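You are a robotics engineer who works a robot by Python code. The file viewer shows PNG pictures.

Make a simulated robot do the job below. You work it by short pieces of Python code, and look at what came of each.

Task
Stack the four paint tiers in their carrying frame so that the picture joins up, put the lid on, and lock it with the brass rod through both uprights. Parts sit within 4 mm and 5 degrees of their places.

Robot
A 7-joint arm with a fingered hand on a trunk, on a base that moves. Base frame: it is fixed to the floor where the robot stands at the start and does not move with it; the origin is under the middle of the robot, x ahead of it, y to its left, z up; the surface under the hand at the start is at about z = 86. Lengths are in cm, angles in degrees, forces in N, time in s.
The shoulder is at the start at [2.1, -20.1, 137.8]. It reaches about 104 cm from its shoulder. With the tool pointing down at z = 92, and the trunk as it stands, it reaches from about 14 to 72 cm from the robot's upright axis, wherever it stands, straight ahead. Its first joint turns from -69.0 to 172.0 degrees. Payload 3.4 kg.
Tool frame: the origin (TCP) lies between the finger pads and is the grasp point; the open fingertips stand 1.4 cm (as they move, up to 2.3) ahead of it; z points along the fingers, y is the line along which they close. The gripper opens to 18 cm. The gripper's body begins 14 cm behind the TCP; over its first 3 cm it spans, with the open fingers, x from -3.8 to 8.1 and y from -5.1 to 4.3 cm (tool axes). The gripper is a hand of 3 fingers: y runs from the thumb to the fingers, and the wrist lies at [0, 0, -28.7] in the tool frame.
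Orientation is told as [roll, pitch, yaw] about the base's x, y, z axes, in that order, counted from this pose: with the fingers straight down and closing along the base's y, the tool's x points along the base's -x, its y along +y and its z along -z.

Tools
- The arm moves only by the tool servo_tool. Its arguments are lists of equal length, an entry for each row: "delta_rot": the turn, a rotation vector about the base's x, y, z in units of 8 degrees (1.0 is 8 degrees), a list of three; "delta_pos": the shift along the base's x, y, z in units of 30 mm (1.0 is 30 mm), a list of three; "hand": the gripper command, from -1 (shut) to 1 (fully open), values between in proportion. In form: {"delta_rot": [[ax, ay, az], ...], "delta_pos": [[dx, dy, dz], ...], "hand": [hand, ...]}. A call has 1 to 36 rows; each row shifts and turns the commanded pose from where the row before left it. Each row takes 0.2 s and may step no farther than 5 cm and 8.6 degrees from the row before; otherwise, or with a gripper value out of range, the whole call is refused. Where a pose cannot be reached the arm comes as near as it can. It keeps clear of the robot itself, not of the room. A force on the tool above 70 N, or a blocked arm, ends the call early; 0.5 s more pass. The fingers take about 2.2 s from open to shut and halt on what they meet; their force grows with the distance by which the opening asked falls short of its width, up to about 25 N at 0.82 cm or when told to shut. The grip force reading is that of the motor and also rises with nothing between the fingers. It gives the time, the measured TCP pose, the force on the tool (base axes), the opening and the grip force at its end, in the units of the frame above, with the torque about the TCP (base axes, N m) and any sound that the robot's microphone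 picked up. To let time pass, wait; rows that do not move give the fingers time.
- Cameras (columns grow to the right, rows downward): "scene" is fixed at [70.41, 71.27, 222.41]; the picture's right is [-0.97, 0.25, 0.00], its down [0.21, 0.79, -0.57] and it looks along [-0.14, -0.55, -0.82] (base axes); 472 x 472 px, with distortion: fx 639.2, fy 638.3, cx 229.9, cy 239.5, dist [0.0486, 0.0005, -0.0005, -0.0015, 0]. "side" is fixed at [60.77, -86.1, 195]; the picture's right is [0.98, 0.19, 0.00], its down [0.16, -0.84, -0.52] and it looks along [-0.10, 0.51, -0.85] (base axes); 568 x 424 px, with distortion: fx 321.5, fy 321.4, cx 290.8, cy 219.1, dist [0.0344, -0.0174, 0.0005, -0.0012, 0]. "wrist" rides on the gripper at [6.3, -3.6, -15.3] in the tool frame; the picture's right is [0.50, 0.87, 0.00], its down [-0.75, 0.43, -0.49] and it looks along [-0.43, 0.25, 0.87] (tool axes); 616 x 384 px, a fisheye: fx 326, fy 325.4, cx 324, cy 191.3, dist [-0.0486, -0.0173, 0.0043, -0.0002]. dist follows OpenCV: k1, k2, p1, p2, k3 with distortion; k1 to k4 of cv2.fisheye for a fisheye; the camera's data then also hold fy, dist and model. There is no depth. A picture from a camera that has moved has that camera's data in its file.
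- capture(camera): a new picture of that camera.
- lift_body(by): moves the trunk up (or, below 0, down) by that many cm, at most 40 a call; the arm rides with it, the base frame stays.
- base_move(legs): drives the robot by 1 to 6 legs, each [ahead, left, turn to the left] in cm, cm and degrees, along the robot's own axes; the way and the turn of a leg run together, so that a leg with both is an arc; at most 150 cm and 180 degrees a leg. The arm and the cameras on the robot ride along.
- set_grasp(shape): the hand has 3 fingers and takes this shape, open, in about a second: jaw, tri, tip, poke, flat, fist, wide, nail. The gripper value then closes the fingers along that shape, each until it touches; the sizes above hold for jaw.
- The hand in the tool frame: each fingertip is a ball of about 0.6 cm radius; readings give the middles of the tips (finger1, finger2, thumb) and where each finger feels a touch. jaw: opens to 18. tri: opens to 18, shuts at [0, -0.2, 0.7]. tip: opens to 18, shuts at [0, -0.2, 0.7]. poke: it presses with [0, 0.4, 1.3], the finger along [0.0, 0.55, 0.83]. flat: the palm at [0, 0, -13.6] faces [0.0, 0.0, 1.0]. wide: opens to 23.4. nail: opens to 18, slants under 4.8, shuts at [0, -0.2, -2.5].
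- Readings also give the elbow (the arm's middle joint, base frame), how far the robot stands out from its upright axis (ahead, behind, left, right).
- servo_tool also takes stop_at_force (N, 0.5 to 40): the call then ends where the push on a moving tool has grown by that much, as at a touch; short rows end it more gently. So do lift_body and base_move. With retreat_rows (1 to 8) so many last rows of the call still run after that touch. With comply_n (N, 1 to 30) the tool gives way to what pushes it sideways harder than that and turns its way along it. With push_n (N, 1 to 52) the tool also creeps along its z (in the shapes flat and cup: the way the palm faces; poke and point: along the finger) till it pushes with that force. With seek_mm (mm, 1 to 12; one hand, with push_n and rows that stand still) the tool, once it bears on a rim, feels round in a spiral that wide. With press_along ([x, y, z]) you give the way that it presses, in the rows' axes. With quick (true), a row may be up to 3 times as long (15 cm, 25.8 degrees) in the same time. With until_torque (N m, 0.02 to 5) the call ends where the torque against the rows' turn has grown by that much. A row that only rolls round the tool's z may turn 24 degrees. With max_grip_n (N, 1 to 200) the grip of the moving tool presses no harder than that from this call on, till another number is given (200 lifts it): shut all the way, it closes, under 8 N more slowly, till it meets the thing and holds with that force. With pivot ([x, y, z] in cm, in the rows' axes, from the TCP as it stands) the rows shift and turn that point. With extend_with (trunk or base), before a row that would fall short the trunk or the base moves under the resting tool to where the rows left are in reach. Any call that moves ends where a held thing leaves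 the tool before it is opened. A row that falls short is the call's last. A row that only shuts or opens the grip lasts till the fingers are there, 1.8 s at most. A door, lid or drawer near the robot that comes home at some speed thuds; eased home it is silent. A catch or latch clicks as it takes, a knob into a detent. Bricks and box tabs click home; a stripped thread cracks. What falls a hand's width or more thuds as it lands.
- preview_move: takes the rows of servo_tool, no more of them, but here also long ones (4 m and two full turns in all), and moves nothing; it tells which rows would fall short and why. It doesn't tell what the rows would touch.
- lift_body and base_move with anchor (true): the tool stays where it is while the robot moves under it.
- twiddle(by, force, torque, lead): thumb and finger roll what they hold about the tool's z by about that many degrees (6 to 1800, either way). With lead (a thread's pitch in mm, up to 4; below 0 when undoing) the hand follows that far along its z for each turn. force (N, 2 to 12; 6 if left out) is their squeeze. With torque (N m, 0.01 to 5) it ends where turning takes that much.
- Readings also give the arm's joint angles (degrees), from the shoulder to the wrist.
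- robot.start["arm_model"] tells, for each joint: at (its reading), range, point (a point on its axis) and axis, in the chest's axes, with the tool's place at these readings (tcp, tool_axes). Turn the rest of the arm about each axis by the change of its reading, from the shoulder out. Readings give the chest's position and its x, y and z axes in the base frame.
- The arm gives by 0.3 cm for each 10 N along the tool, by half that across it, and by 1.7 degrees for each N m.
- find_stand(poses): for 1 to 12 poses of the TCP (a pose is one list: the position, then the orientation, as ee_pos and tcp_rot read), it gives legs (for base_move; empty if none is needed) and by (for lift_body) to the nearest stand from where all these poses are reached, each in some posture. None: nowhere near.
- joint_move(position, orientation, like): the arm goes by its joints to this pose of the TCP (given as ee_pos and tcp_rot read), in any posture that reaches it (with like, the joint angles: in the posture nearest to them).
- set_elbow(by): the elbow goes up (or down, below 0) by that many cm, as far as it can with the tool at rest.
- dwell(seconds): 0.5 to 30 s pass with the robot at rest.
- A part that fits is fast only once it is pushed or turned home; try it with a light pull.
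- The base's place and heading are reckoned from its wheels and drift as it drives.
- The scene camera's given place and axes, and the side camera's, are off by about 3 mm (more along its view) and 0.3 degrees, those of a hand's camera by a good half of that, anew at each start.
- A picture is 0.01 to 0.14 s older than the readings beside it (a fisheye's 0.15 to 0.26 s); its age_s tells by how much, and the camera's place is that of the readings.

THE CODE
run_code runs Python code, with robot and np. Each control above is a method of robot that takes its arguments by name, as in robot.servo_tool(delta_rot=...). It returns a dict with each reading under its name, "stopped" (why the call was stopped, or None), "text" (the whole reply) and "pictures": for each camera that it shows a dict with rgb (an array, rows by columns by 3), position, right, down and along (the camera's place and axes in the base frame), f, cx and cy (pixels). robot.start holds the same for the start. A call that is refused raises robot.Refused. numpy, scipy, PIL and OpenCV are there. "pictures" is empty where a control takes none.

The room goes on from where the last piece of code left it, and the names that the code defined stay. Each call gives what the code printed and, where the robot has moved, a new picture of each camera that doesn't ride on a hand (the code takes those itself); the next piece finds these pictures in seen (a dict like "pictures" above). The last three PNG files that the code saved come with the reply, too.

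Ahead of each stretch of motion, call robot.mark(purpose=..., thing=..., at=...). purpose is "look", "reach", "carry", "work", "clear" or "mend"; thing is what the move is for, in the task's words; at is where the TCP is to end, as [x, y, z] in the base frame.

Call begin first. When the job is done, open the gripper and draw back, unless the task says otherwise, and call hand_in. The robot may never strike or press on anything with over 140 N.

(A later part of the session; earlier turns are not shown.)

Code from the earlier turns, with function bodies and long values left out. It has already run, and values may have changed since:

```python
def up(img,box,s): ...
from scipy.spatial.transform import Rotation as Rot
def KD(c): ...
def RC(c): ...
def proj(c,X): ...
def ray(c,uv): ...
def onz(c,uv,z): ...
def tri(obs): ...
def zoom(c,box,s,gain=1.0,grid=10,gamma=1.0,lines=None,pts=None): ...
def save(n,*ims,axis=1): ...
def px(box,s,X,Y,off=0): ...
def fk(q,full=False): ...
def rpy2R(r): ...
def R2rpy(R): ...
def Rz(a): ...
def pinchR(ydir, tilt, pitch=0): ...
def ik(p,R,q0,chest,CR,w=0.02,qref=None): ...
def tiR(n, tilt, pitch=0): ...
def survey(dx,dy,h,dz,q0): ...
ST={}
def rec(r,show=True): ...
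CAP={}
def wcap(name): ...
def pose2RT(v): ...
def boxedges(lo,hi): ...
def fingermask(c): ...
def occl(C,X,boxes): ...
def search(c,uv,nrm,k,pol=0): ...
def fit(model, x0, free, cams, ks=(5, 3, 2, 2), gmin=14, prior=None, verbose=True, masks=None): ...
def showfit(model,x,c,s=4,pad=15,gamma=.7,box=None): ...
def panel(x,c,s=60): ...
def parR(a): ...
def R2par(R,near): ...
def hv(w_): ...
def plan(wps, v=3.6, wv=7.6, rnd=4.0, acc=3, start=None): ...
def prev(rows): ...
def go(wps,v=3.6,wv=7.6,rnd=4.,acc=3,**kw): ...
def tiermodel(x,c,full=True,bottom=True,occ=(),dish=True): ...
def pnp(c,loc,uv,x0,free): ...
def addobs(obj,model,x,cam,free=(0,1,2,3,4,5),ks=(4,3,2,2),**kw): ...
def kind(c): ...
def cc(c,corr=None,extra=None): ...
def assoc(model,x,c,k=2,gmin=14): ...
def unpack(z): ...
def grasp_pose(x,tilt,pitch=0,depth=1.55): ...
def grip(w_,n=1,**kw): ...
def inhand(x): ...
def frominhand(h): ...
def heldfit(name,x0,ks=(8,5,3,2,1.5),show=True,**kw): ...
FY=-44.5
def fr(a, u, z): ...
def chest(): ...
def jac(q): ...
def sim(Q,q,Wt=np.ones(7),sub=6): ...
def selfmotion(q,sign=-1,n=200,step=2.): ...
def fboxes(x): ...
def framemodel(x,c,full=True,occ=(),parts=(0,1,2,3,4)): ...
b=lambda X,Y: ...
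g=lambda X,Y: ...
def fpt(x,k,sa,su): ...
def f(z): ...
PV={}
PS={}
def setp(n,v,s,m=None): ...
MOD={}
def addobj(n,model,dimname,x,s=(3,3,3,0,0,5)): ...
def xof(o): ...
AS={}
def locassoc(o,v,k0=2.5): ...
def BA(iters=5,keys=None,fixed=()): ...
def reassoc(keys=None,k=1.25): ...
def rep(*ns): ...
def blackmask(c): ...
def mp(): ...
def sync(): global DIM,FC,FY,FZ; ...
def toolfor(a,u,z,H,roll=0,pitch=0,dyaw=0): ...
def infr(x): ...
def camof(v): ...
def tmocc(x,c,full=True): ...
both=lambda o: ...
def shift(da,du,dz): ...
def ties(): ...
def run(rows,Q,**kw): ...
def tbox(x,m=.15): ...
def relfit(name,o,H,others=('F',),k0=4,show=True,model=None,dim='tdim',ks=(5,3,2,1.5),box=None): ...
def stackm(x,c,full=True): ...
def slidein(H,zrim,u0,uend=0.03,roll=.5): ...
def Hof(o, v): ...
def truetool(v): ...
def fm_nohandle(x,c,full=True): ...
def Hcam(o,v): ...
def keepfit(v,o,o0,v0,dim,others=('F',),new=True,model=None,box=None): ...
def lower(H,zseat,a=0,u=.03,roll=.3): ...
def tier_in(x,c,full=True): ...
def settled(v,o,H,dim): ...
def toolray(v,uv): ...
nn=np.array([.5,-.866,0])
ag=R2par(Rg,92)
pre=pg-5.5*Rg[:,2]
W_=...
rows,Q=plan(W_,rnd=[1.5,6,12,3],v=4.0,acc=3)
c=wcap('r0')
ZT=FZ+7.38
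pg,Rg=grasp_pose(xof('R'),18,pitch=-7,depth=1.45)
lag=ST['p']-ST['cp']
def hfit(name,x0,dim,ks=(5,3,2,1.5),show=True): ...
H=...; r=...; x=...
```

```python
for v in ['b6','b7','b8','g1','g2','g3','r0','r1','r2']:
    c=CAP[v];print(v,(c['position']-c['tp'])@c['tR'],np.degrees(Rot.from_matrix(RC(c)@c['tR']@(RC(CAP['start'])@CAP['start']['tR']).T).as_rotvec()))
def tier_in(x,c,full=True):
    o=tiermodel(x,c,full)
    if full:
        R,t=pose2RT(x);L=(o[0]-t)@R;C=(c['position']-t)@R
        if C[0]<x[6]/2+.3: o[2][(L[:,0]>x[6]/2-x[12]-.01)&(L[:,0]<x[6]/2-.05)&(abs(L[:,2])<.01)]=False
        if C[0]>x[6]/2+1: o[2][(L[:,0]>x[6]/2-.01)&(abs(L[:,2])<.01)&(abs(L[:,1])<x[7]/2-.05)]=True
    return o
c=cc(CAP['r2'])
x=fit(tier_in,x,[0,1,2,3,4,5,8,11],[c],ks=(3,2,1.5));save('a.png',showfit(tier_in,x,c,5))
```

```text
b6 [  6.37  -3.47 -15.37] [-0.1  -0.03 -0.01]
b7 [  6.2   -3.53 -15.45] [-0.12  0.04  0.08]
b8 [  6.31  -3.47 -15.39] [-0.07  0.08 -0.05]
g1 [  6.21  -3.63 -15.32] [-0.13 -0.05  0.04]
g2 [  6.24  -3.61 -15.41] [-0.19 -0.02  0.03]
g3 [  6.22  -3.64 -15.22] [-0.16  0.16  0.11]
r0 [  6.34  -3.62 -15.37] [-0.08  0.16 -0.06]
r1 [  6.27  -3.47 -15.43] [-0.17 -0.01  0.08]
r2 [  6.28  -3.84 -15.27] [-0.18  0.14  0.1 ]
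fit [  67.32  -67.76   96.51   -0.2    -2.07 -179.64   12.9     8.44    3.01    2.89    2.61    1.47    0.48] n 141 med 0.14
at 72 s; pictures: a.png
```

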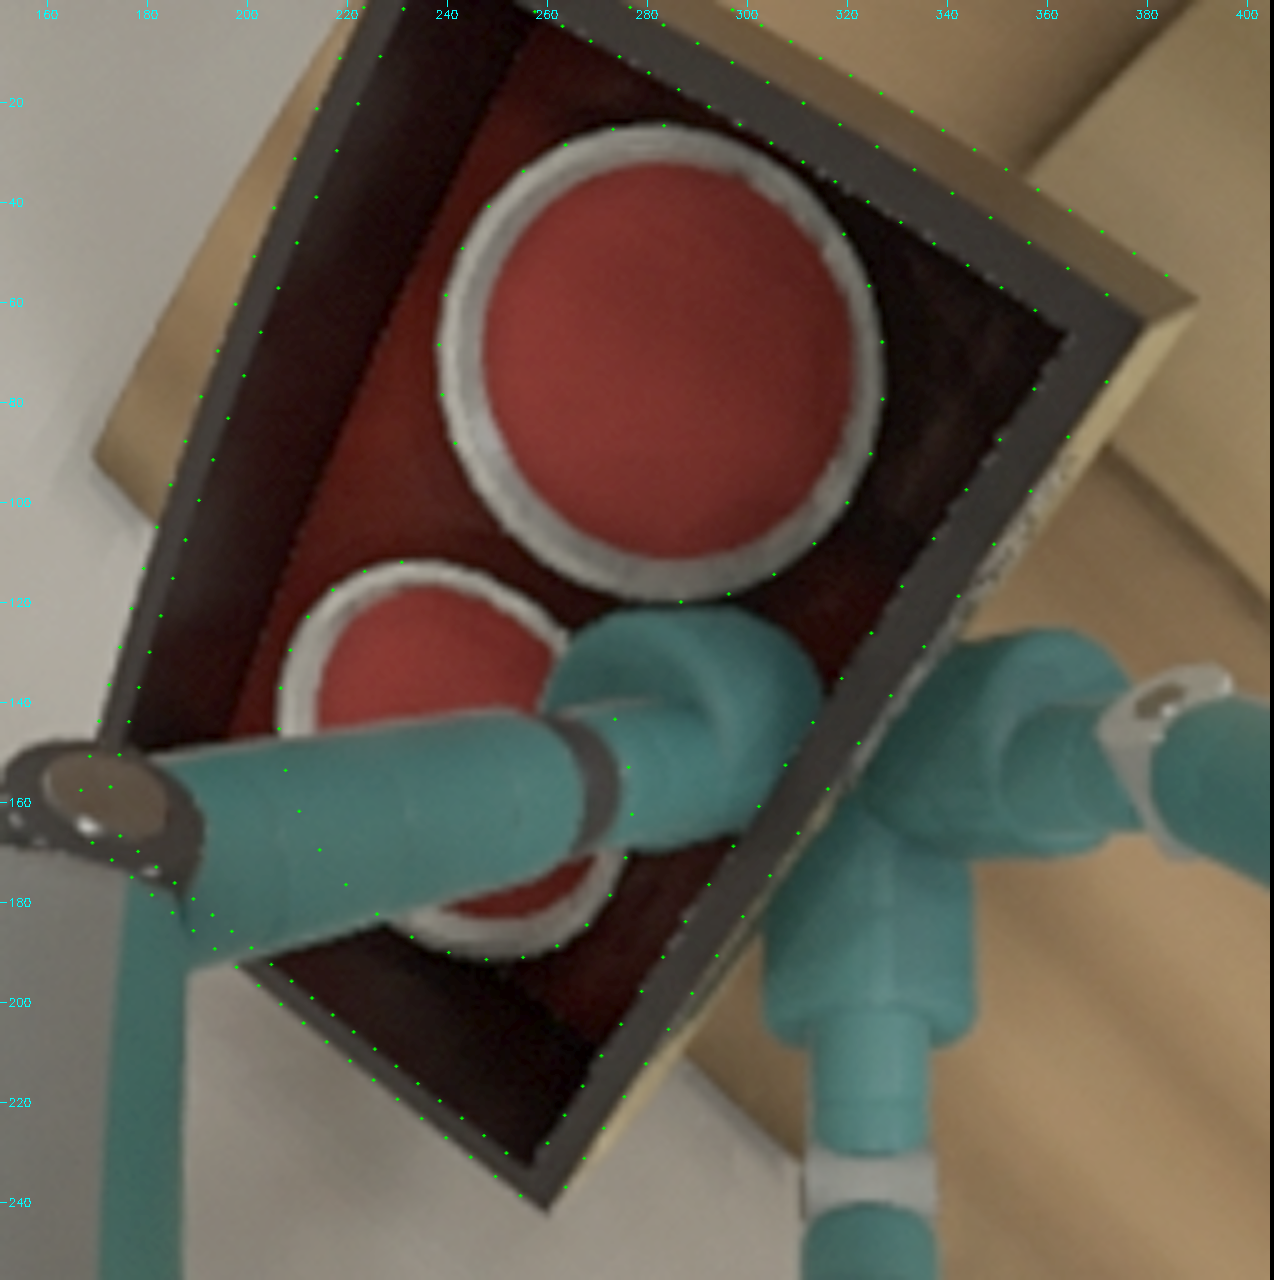

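```python
PV['rdim'][2]=3.0;PV['rdim'][5]=1.47;PS['rdim'][0][:]=PV['rdim']
MOUNT=np.array([6.28,-3.58,-15.35])
def inhand_c(x,v):
    c=CAP[v];R,t=pose2RT(x);return c['tR'].T@R,c['tR'].T@(t-c['position'])+MOUNT
H=inhand_c(x,'r2')
yd=ST['yd'];ST['yd']=220;p,a=toolfor(0,-9,ZT+3.0+.45+1.3,H);ST['yd']=yd;print(p,a)
W_=[((58,-46,99),(120,-17.6,a[2]),None),((53,-12,100.5),(192,-17.6,a[2]),None),(p+np.r_[Rz(FY)[:2,:2]@[0,-6],.8],a-[5,0,0],None),(p,a,None)]
rows,Q=plan(W_,rnd=[10,10,4],v=3.3,wv=6,acc=4);prev(rows)
r=run(rows,Q)
H=relfit('r3','R3',H,others=('F','T2'),dim='rdim',ks=(10,6,3,2,1.5),model=tier_in)
```

```text
[60.6  14.24 98.47] [228.39 -17.9   -8.96]
30 rows: every row is in reach
fingertips at the last pose, as now bent (base frame): [[60.7, 13.9, 97.7], [60.1, 14.6, 97.9], [61.5, 15.3, 98.3]]
t 79.3 stop None p [60.68, 13.99, 98.59] rpy [-18.4, -9.0, 138.4] F [0.6, 0.1, -1.9] T [-0.08, 0.04, 0.03] w 0.42 g 5.3
  tips [[0.46, 0.37, 0.69], [-0.54, 0.36, 0.64], [0.0, -1.15, 0.69]] q [79.7, 16.8, -72.9, 84.4, -100.1, 81.9, 17.6] elbow [45.42, -28.17, 118.61]
   {'touch': [None, None, [-0.02, -0.81, 0.65]], "joints allow a turn about the tool's z of": [170.0, -190.0]}
  err [ 0.08 -0.25  0.12] [ 0.01 -0.5  -0.04] meas-cmd [-0.02 -0.17  0.01]
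BA med 0.138 step 0.005
BA med 0.133 step 0.0
BA med 0.133 step 0.0
tips [[0.8, -4.73, -1.74], [-0.18, -4.81, -1.52], [0.33, -3.32, -1.2]]
n [127, 25, 53] ex [-0.07  0.    0.07  0.02 -0.04  0.1 ] [0.04 0.05 0.05 0.08 0.05 0.08]
REL [ 0.11 -9.12 12.26  0.59 -0.72 -1.19]
at 79 s; pictures: scene, side, a.png
```

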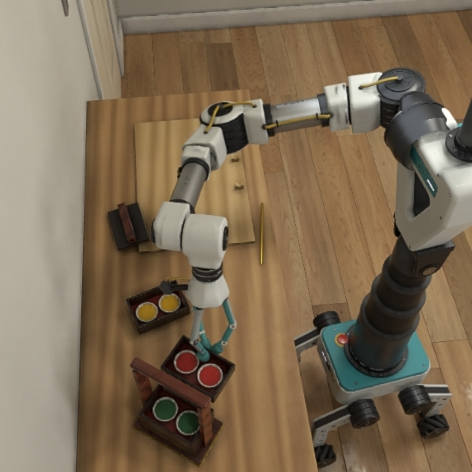

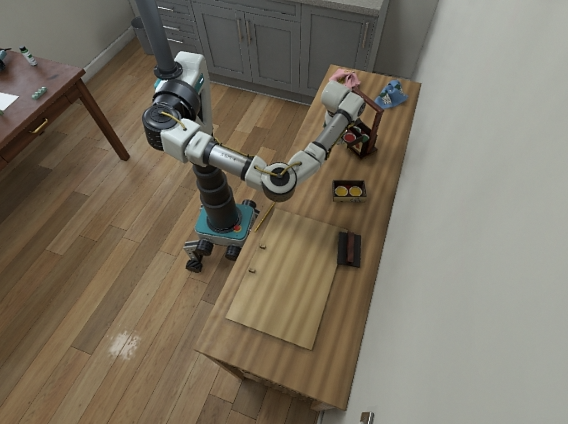

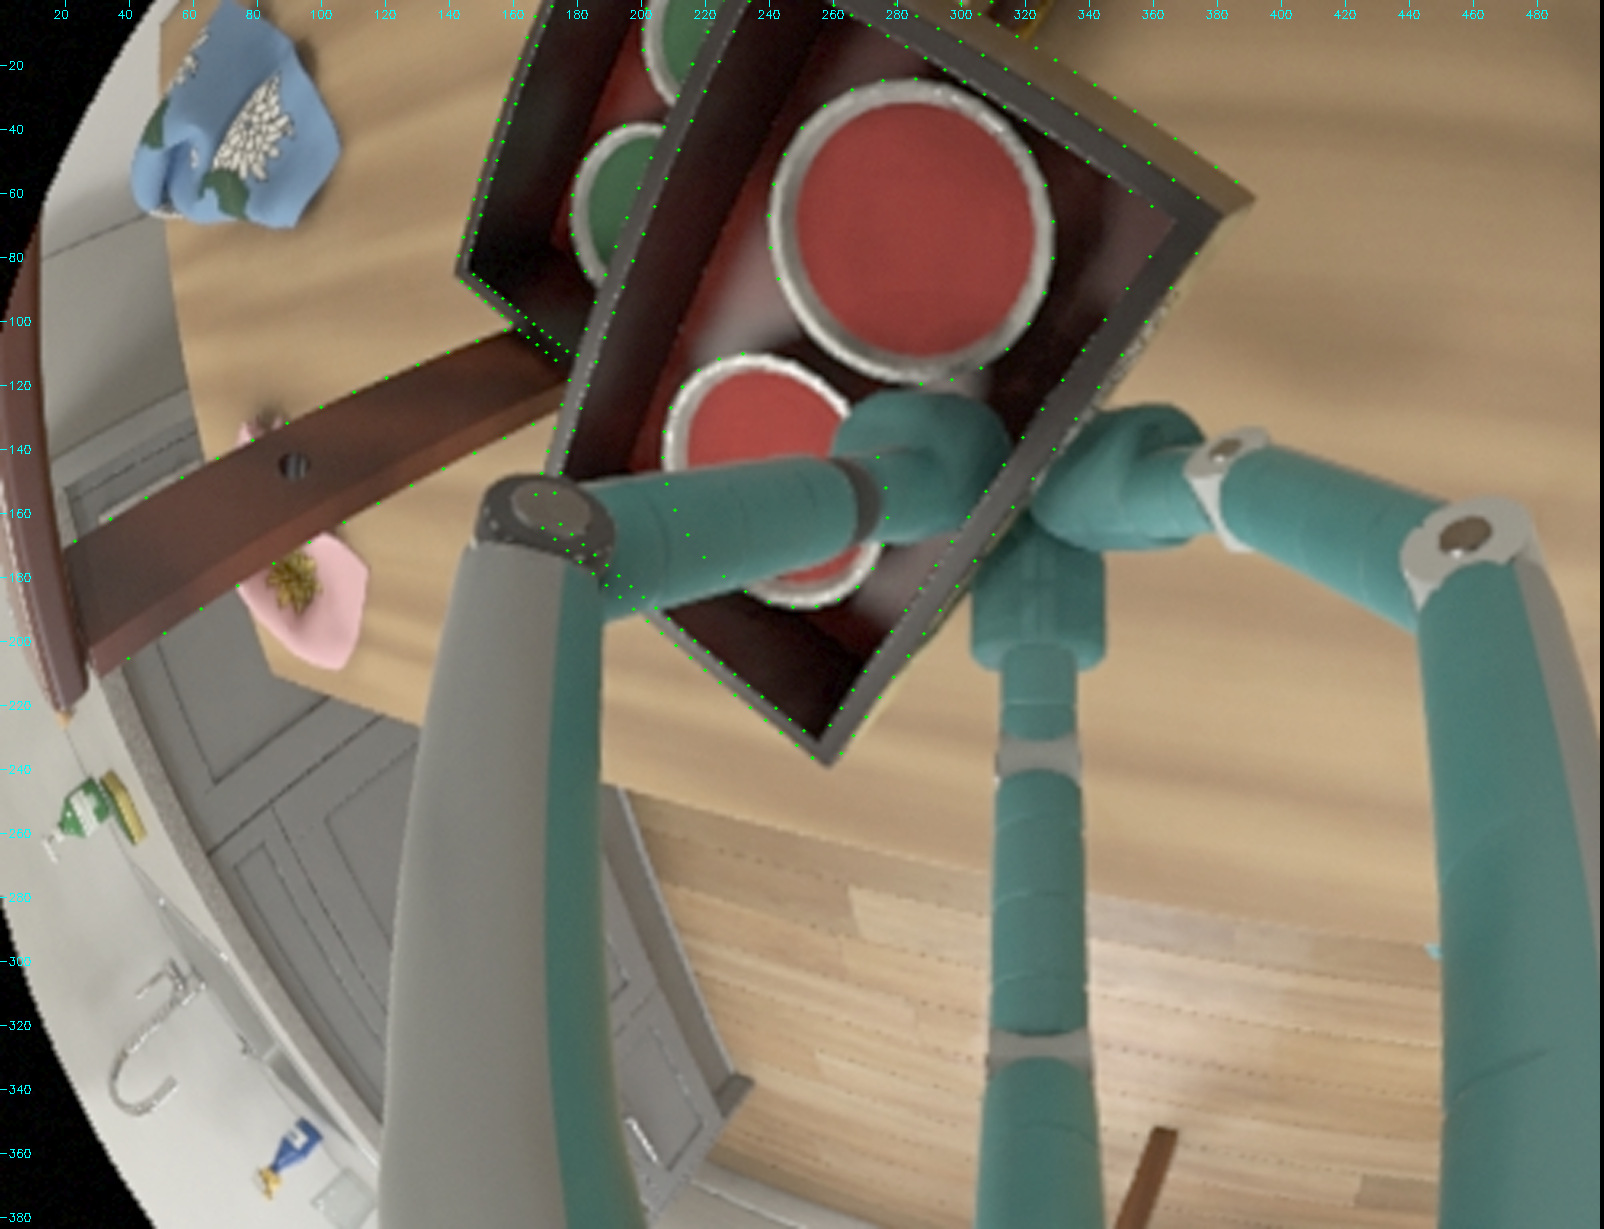

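```python
r=slidein(H,ZT+3.0+.45+.5,-7,uend=0.0,roll=.7)
H=keepfit('r4','R4','R3','r3','rdim',model=tier_in)
x=fit(tier_in,xof('R4'),range(6),[camof('r4')],ks=(3,2,1.5));print(infr(x))
```

```text
[62.16 15.54 97.92] [229.67 -18.86  -9.69] [67.05 20.53 97.65] [229.62 -18.56  -9.72]
t 83.8 stop None p [66.93, 20.67, 97.61] rpy [-18.5, -9.7, 139.5] F [0.0, -0.6, -2.2] T [-0.09, 0.08, 0.0] w 0.42 g 6.5
  tips [[0.46, 0.37, 0.69], [-0.54, 0.36, 0.64], [0.0, -1.15, 0.69]] q [81.2, 3.8, -73.1, 61.1, -99.8, 79.4, 6.5] elbow [46.48, -19.43, 119.38]
   {'touch': [None, None, [0.04, -0.82, 0.6]], "joints allow a turn about the tool's z of": [170.0, -170.0]}
  err [-0.12  0.14 -0.04] [-0.12  0.06  0.02] meas-cmd [-0.15 -0.03 -0.03]
BA med 0.248 step 0.045
BA med 0.325 step 0.01
BA med 0.264 step 0.001
shift in hand px [0.25 0.81] ex [-0.03 -0.21  0.03  0.03 -0.07  0.19] n [27]
REL [ 0.06 -0.11 11.24  0.41 -0.12 -0.22]
fit [ 69.91  24.05  98.48   0.48  -0.17 -44.66  12.9    8.44   3.     2.89   2.61   1.47   0.48] n 94 med 0.13
[ 0.05 -0.09 11.2   0.48 -0.17 -0.26]
at 84 s; pictures: scene, side, a.png
```

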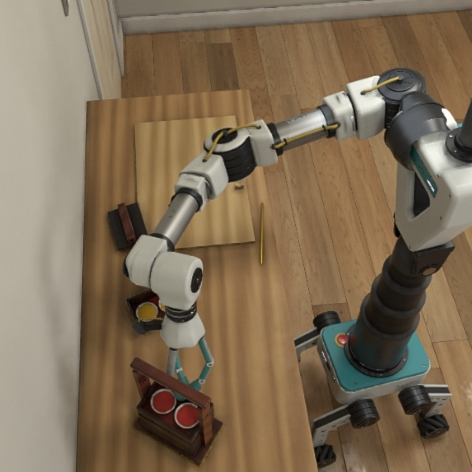

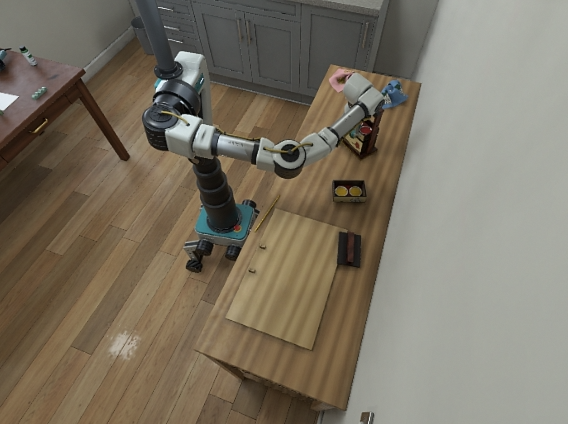

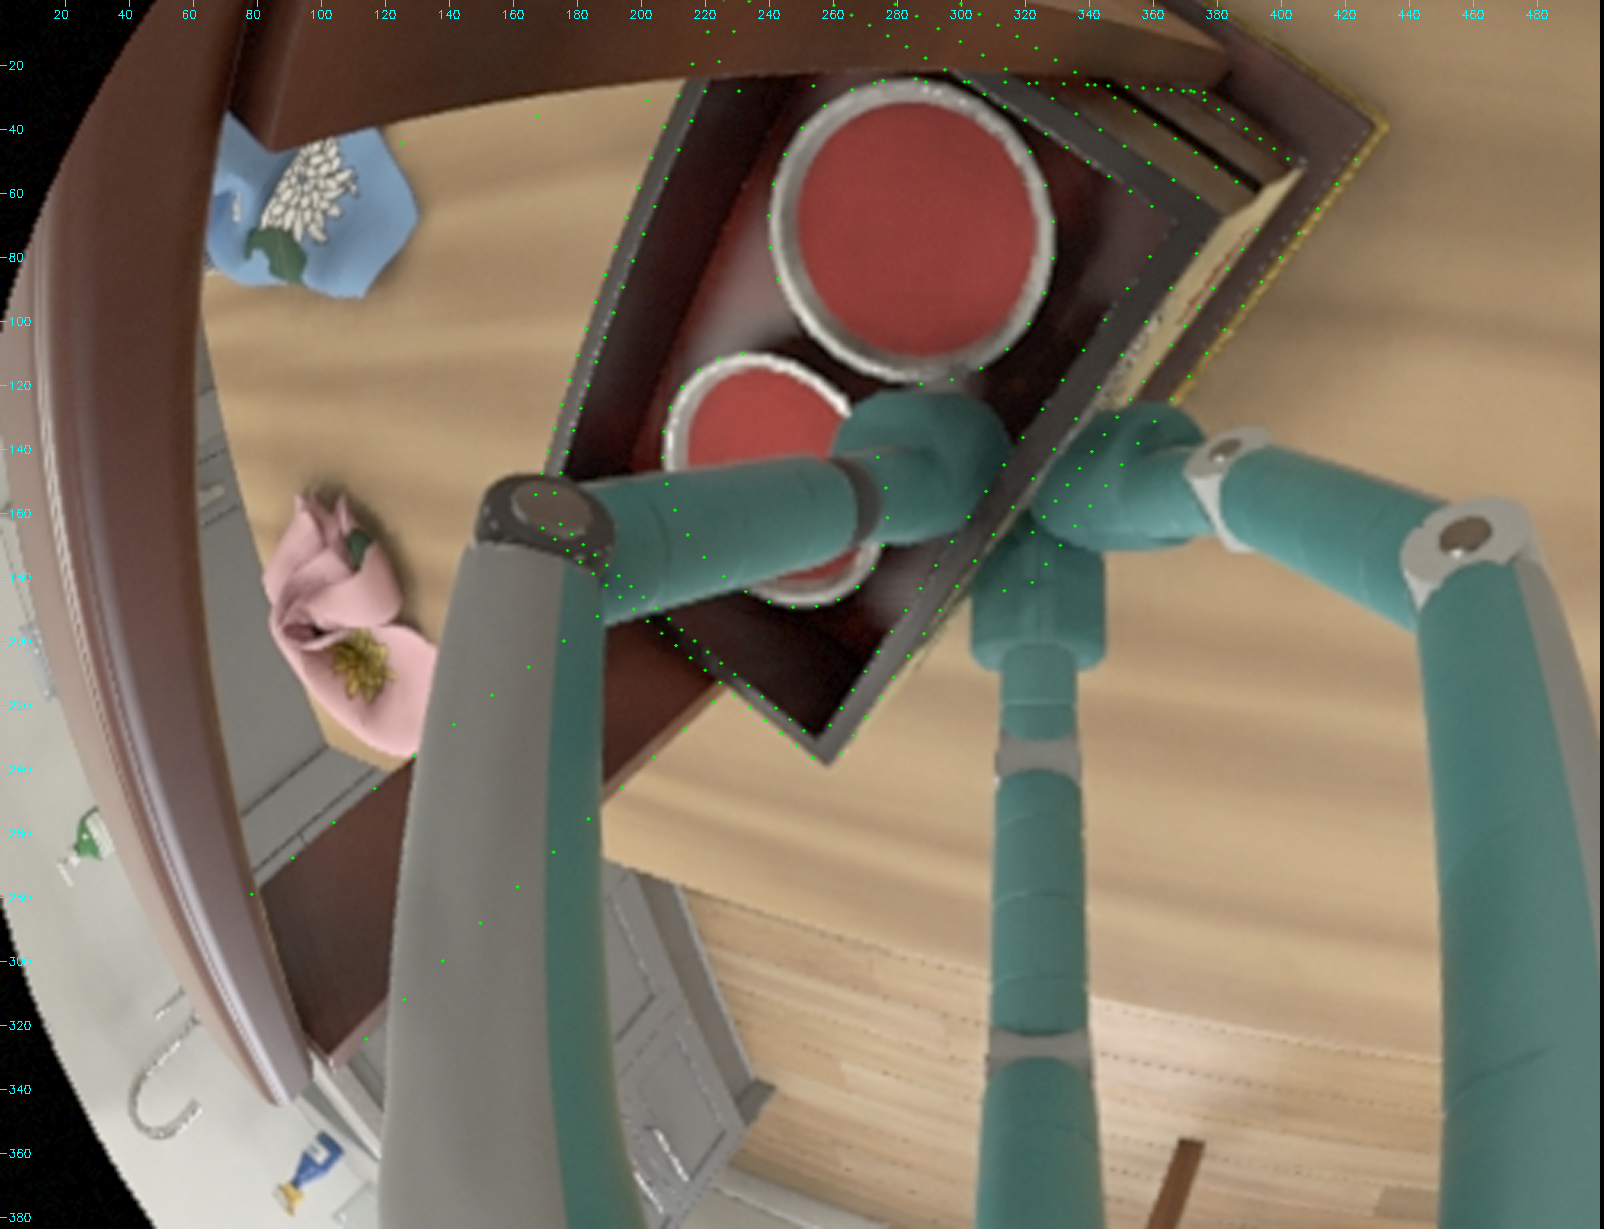

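```python
r=lower(H,ZT+3.0,a=0,u=-.07,roll=.5)
H=keepfit('r5','R5','R3','r3','rdim',model=tier_in)
x=fit(tier_in,xof('R5'),range(6),[camof('r5')],ks=(3,2,1.5));print(infr(x))
save('b.png',zoom(CAP['r4'],(330,10,440,130),7,gamma=.6),zoom(CAP['r5'],(330,10,440,130),7,gamma=.6))
```

```text
[66.93 20.67 97.61] [66.92 20.73 97.44] [229.74 -18.6   -9.82]
t 85.8 stop stopped in row 8: the force on the tool changed by as much as was asked; the commanded pose now lies on the row's line, as far along as the tool got p [66.93, 20.75, 96.84] rpy [-18.4, -9.7, 139.9] F [1.0, -0.4, -0.4] T [-0.03, 0.02, -0.01] w 0.43 g 7.1
  tips [[0.45, 0.28, 0.66], [-0.54, 0.36, 0.64], [0.0, -1.15, 0.69]] q [80.6, 3.9, -73.4, 61.0, -99.8, 78.9, 5.8] elbow [46.24, -19.48, 119.25]
   {'touch': [None, None, [0.03, -0.88, 0.65]], "joints allow a turn about the tool's z of": [170.0, -170.0], 'stopped in row 8': "the force on the tool changed by as much as was asked; the commanded pose now lies on the row's line, as far along as the tool got"}
  err [0.01 0.02 0.5 ] [0.16 0.2  0.12] meas-cmd [0. 0. 0.]
BA med 0.211 step 0.007
BA med 0.211 step 0.001
BA med 0.192 step 0.001
shift in hand px [1.77 3.07] ex [-0.    0.03  0.03  0.04 -0.08  0.02] n [33]
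REL [-0.11 -0.01 10.48  0.33  0.    0.11]
fit [ 69.93  24.13  97.89   1.98   1.61 -45.51  12.9    8.44   3.     2.89   2.61   1.47   0.48] n 90 med 0.12
[ 0.01 -0.03 10.61  1.98  1.61 -1.11]
at 86 s; pictures: scene, side, a.png, b.png
```

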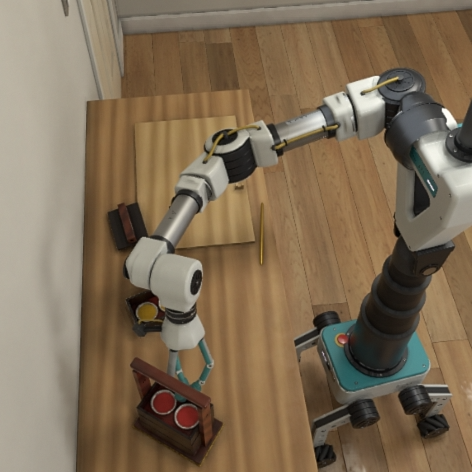

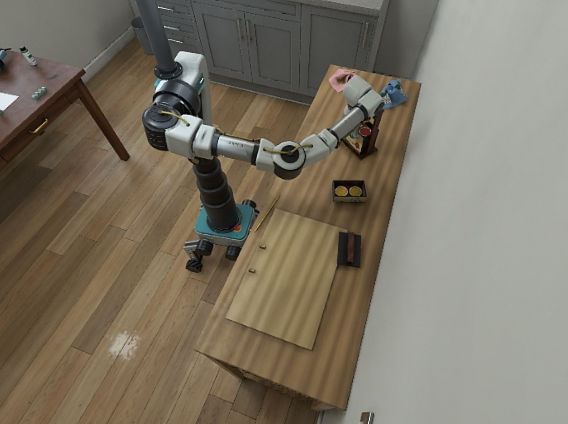

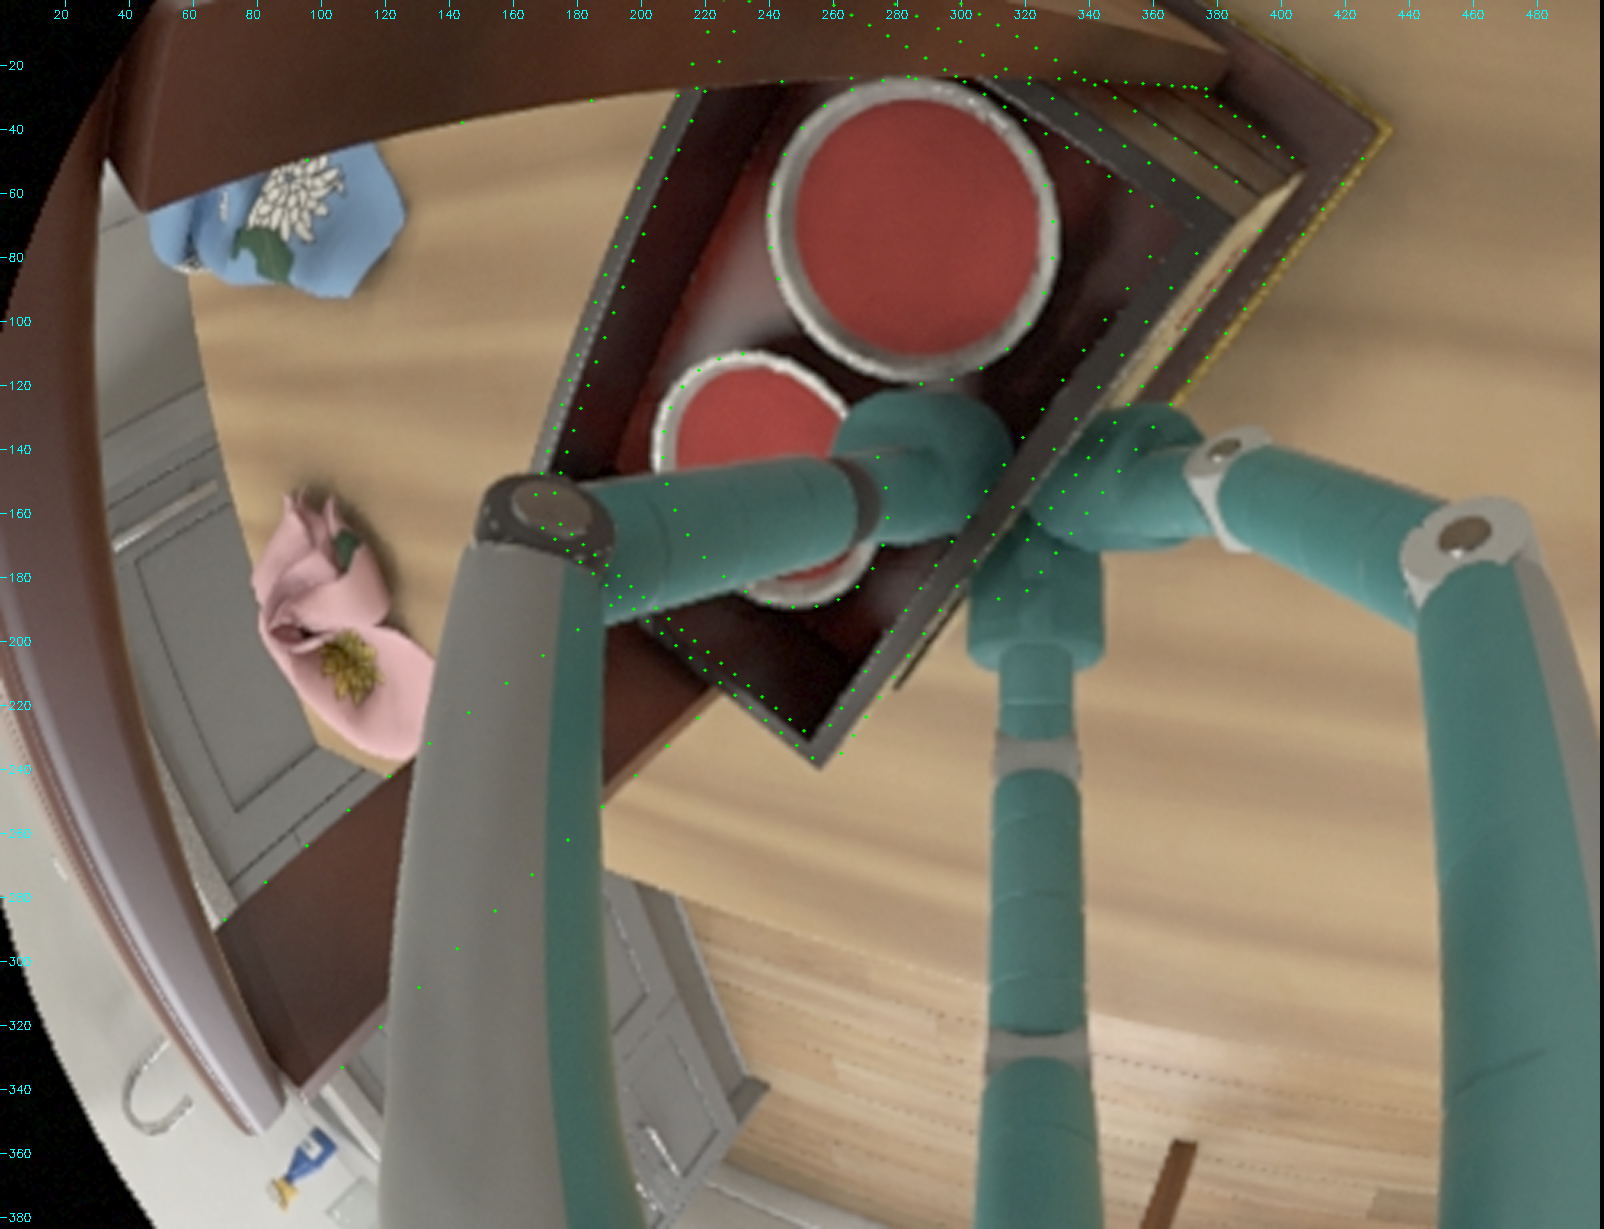

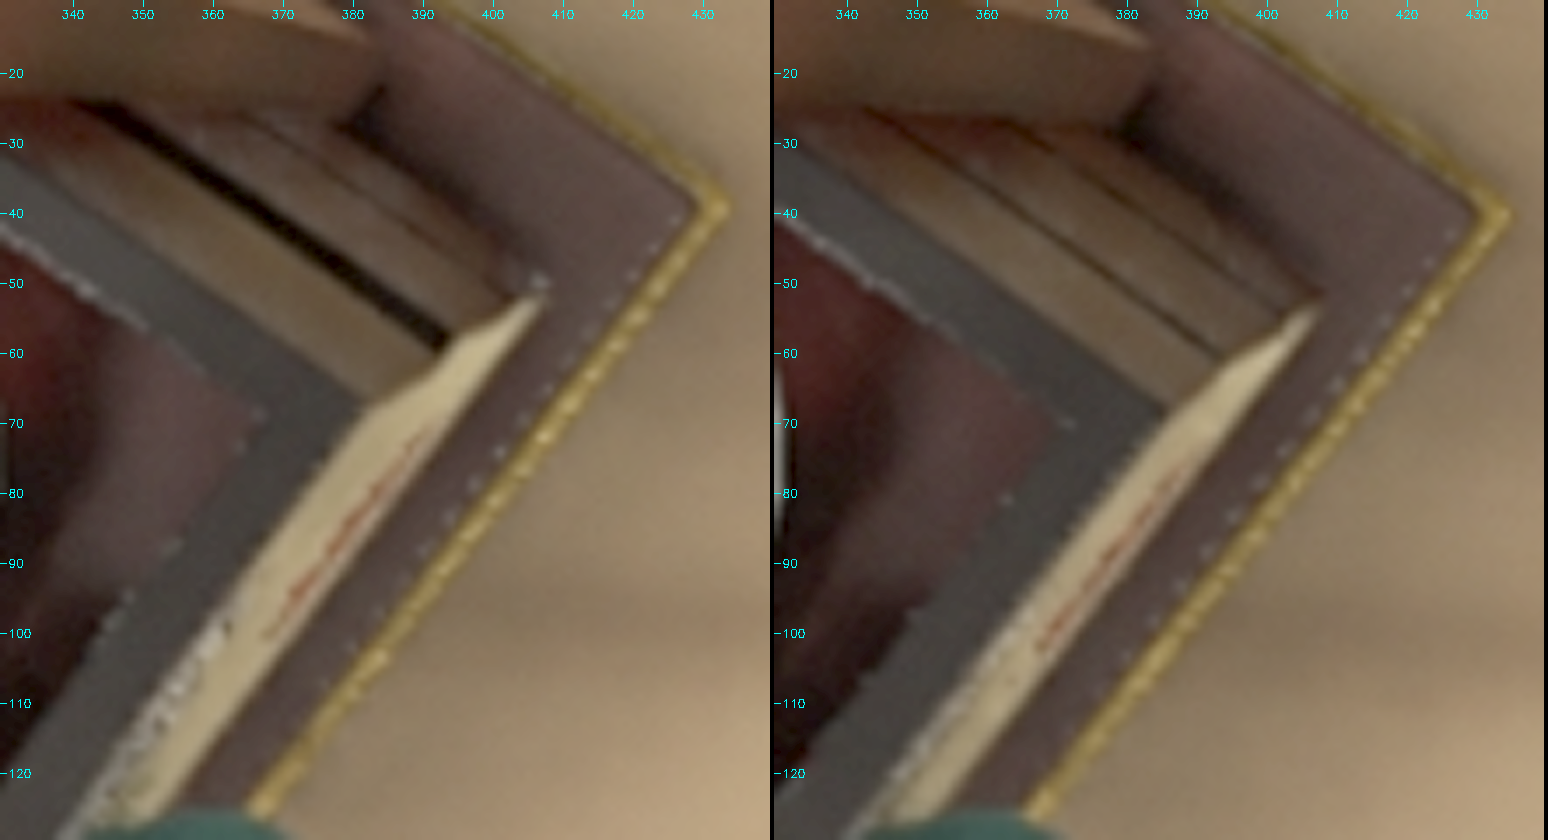

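```python
robot.mark(purpose='work',thing='red paint tier: seat its foot in the green one',at=list(map(float,shift(.11,-.03,-.05))))
a=R2par(ST['R'],ST['yd'])+[.7,0,0]
r=go([(shift(.11,-.03,-.05),a,None)],v=.05,wv=.3,acc=0)
H=keepfit('r6','R6','R3','r3','rdim',model=tier_in)
x=fit(tier_in,xof('R6'),range(6),[camof('r6')],ks=(4,3,2,1.5));print(infr(x))
```

```text
t 86.7 stop None p [66.95, 20.8, 96.89] rpy [-18.2, -9.8, 140.4] F [0.2, -0.3, -1.2] T [-0.03, 0.0, 0.0] w 0.42 g 6.5
  tips [[0.34, 0.42, 0.7], [-0.54, 0.36, 0.64], [0.03, -1.15, 0.66]] q [80.6, 3.6, -73.3, 60.3, -99.6, 79.1, 4.8] elbow [46.73, -19.65, 118.79]
   {'touch': [None, None, [0.01, -0.81, 0.59]], "joints allow a turn about the tool's z of": [170.0, -170.0]}
  err [-0.04  0.15  0.1 ] [-0.2  0.2 -0.1] meas-cmd [-0.04  0.15  0.1 ]
BA med 0.231 step 0.024
BA med 0.346 step 0.007
BA med 0.291 step 0.009
shift in hand px [1.49 2.59] ex [-0.06 -0.06  0.02 -0.05  0.01 -0.06] n [33]
REL [-0.1   0.04 10.44  0.14  0.05  0.53]
fit [ 69.96  24.18  97.79   1.2    1.63 -44.8   12.9    8.44   3.     2.89   2.61   1.47   0.48] n 90 med 0.12
[-0.01  0.04 10.52  1.2   1.63 -0.41]
at 87 s; pictures: scene, side, a.png
```

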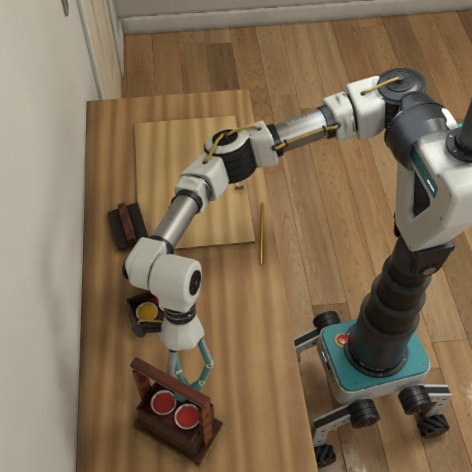

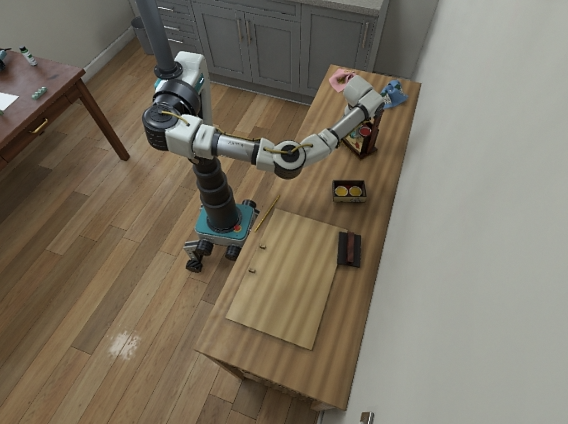

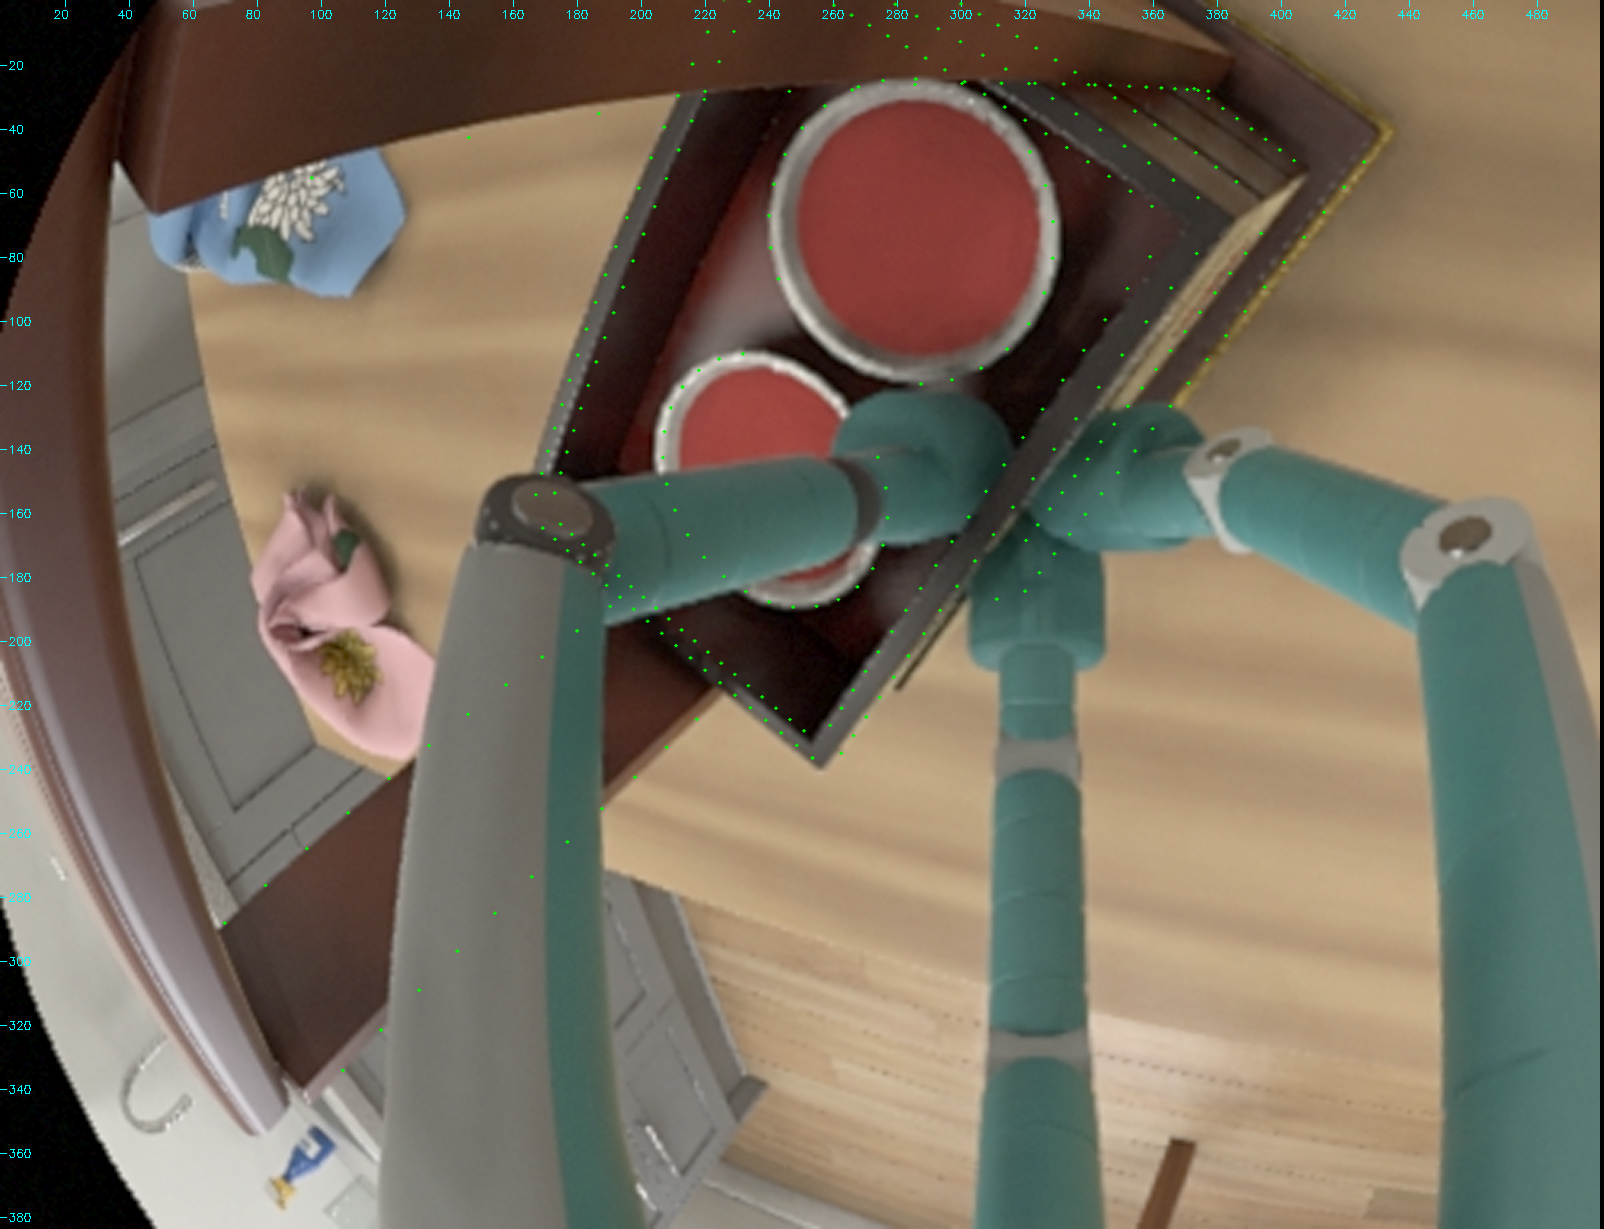

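```python
r=go([(shift(.04,-.16,-.14),None,None)],v=.06,acc=0,stop_at_force=4)
H=keepfit('r7','R7','R3','r3','rdim',model=tier_in)
x=fit(tier_in,np.r_[x[:6],PV['rdim']],range(6),[camof('r7')],ks=(4,3,2,1.5));print(infr(x))
```

```text
t 87.9 stop None p [66.77, 20.62, 96.69] rpy [-18.3, -9.8, 140.4] F [0.8, 0.9, 1.7] T [-0.02, 0.0, -0.02] w 0.43 g 6.6
  tips [[0.36, 0.29, 0.72], [-0.51, 0.25, 0.77], [0.03, -1.21, 0.74]] q [80.4, 4.0, -73.4, 60.8, -99.6, 78.9, 5.0] elbow [46.14, -19.49, 118.8]
   {'touch': [None, None, [0.02, -0.84, 0.63]], "joints allow a turn about the tool's z of": [170.0, -170.0]}
  err [-0.1  -0.04 -0.06] [ 0.  -0.1  0. ] meas-cmd [-0.13  0.11  0.04]
BA med 0.242 step 0.012
BA med 0.245 step 0.001
BA med 0.223 step 0.002
shift in hand px [1.33 3.25] ex [ 0.04  0.15  0.04  0.06 -0.01 -0.08] n [35]
REL [-0.13 -0.02 10.36  0.35  0.16  0.56]
fit [ 69.85  24.13  97.83   3.3    0.72 -45.2   12.9    8.44   3.     2.89   2.61   1.47   0.48] n 91 med 0.19
[-0.05 -0.08 10.55  3.3   0.72 -0.8 ]
at 88 s; pictures: scene, side, a.png
```

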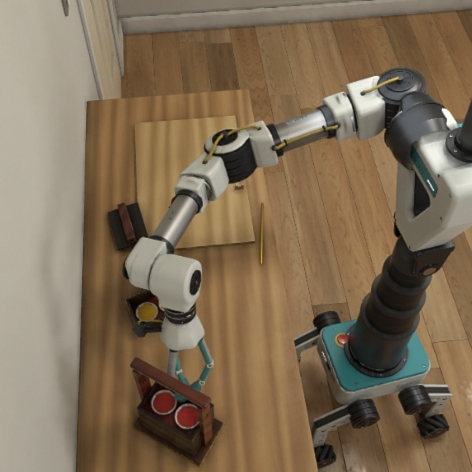

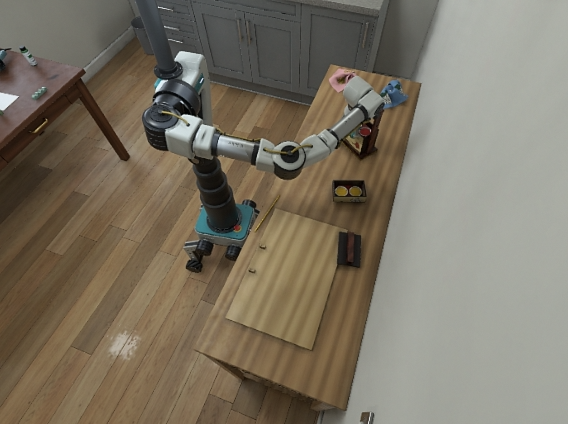

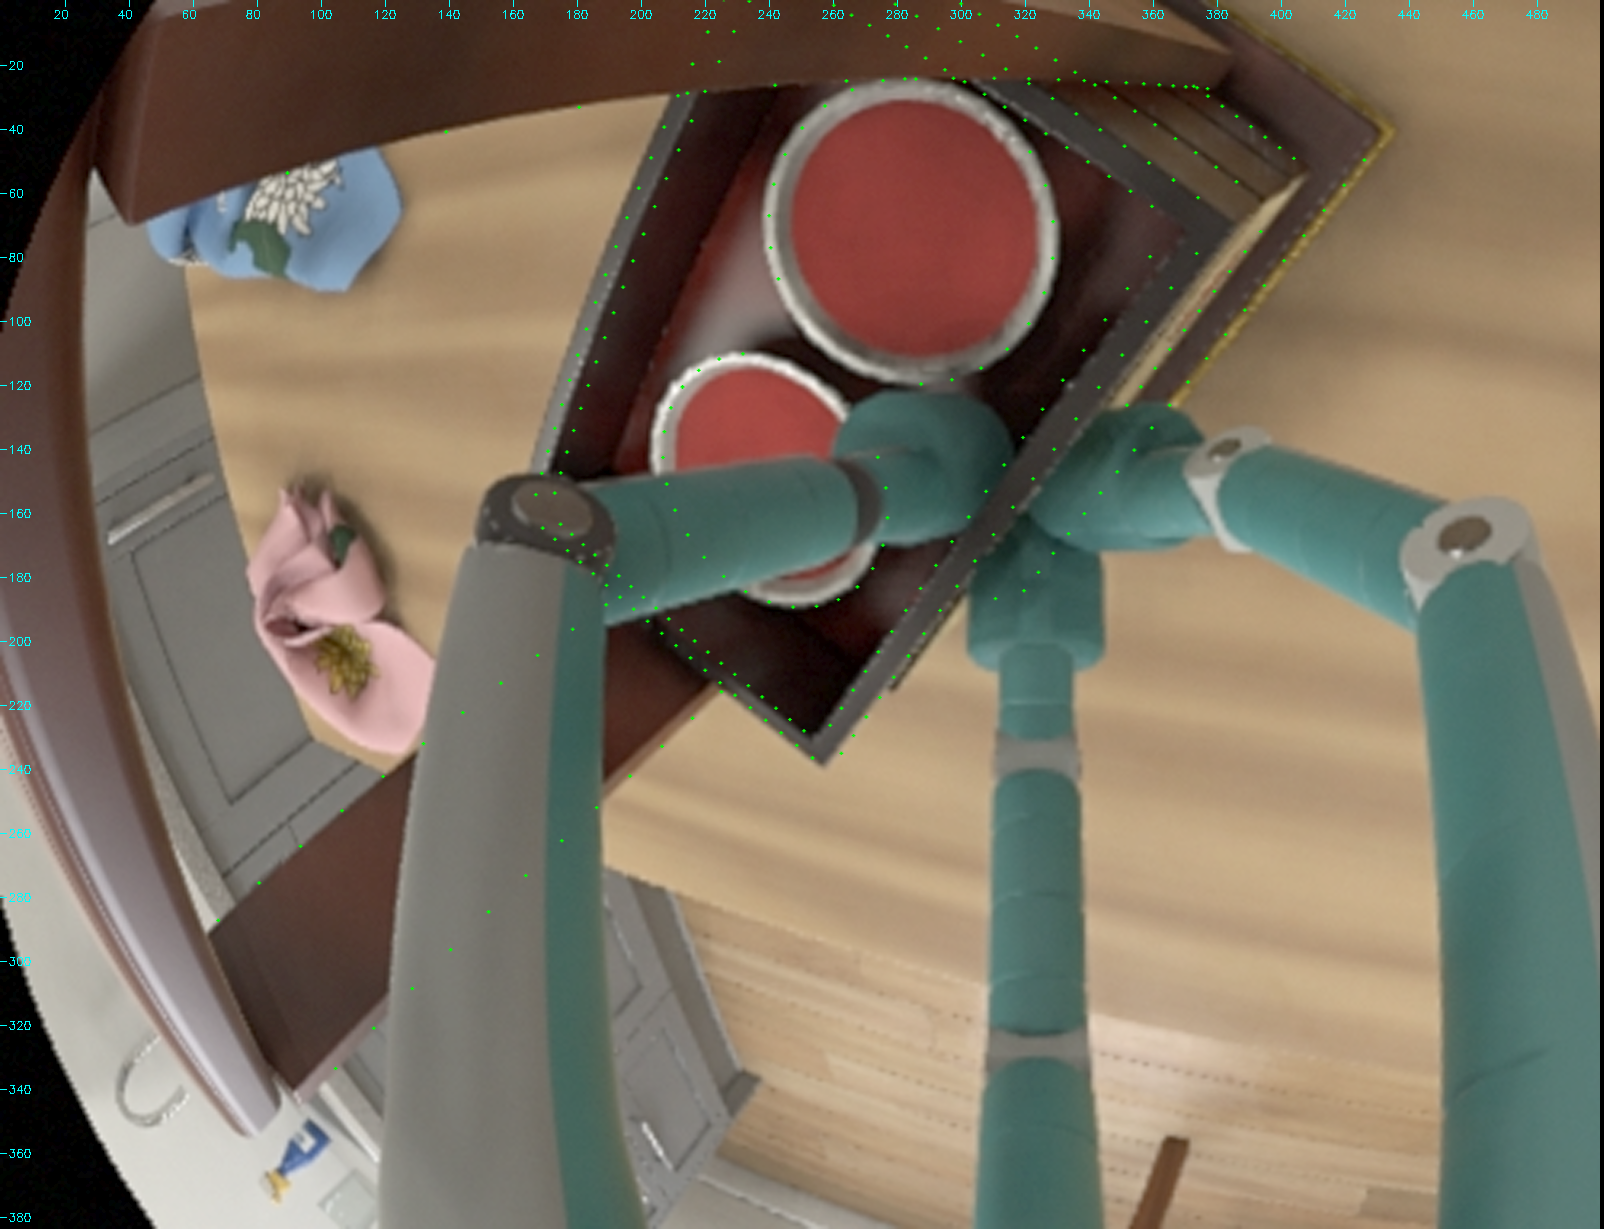

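```python
a=R2par(ST['R'],ST['yd'])+[.8,0,0]
r=go([(shift(.14,-.08,.14),a,None)],v=.07,wv=.3,acc=0)
r=grip(0,n=2)
H=keepfit('r8','R8','R3','r3','rdim',model=tier_in)
x=fit(tier_in,np.r_[x[:6],PV['rdim']],range(6),[camof('r8')],ks=(4,3,2,1.5));print(infr(x))
```

```text
t 89.0 stop None p [67.08, 20.41, 96.62] rpy [-18.1, -9.9, 140.8] F [-0.7, 0.8, -1.5] T [-0.06, 0.05, 0.02] w 0.42 g 6.6
  tips [[0.37, 0.48, 0.72], [-0.48, 0.28, 0.67], [0.05, -1.09, 0.76]] q [80.5, 4.1, -73.2, 60.4, -99.3, 79.2, 4.0] elbow [46.33, -19.71, 118.91]
   {'touch': [None, None, [-0.06, -0.77, 0.6]], "joints allow a turn about the tool's z of": [170.0, -170.0]}
  err [ 0.27 -0.05 -0.21] [-0.4  0.2 -0.1] meas-cmd [ 0.13  0.06 -0.17]
t 89.5 stop None p [67.1, 20.42, 96.64] rpy [-18.2, -9.9, 140.9] F [-0.3, 0.8, -1.9] T [-0.04, 0.01, 0.05] w 0.42 g 6.7
  tips [[0.37, 0.48, 0.72], [-0.48, 0.28, 0.67], [0.05, -1.09, 0.76]] q [80.5, 4.1, -73.2, 60.4, -99.3, 79.2, 4.0] elbow [46.3, -19.66, 118.92]
   {'mean force': [-0.32, 0.42, -1.38], 'touch': [None, None, [-0.05, -0.74, 0.63]], "joints allow a turn about the tool's z of": [170.0, -170.0]}
BA med 0.187 step 0.002
BA med 0.174 step 0.001
BA med 0.162 step 0.0
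shift in hand px [0.89 2.34] ex [-0.01  0.02  0.02  0.    0.02 -0.01] n [34]
REL [ 0.07 -0.18 10.4   0.05  0.21  1.15]
fit [ 69.89  23.93  97.74   1.41   0.78 -44.13  12.9    8.44   3.     2.89   2.61   1.47   0.48] n 89 med 0.13
[ 0.12 -0.19 10.47  1.41  0.78  0.27]
at 90 s; pictures: scene, side, a.png
```

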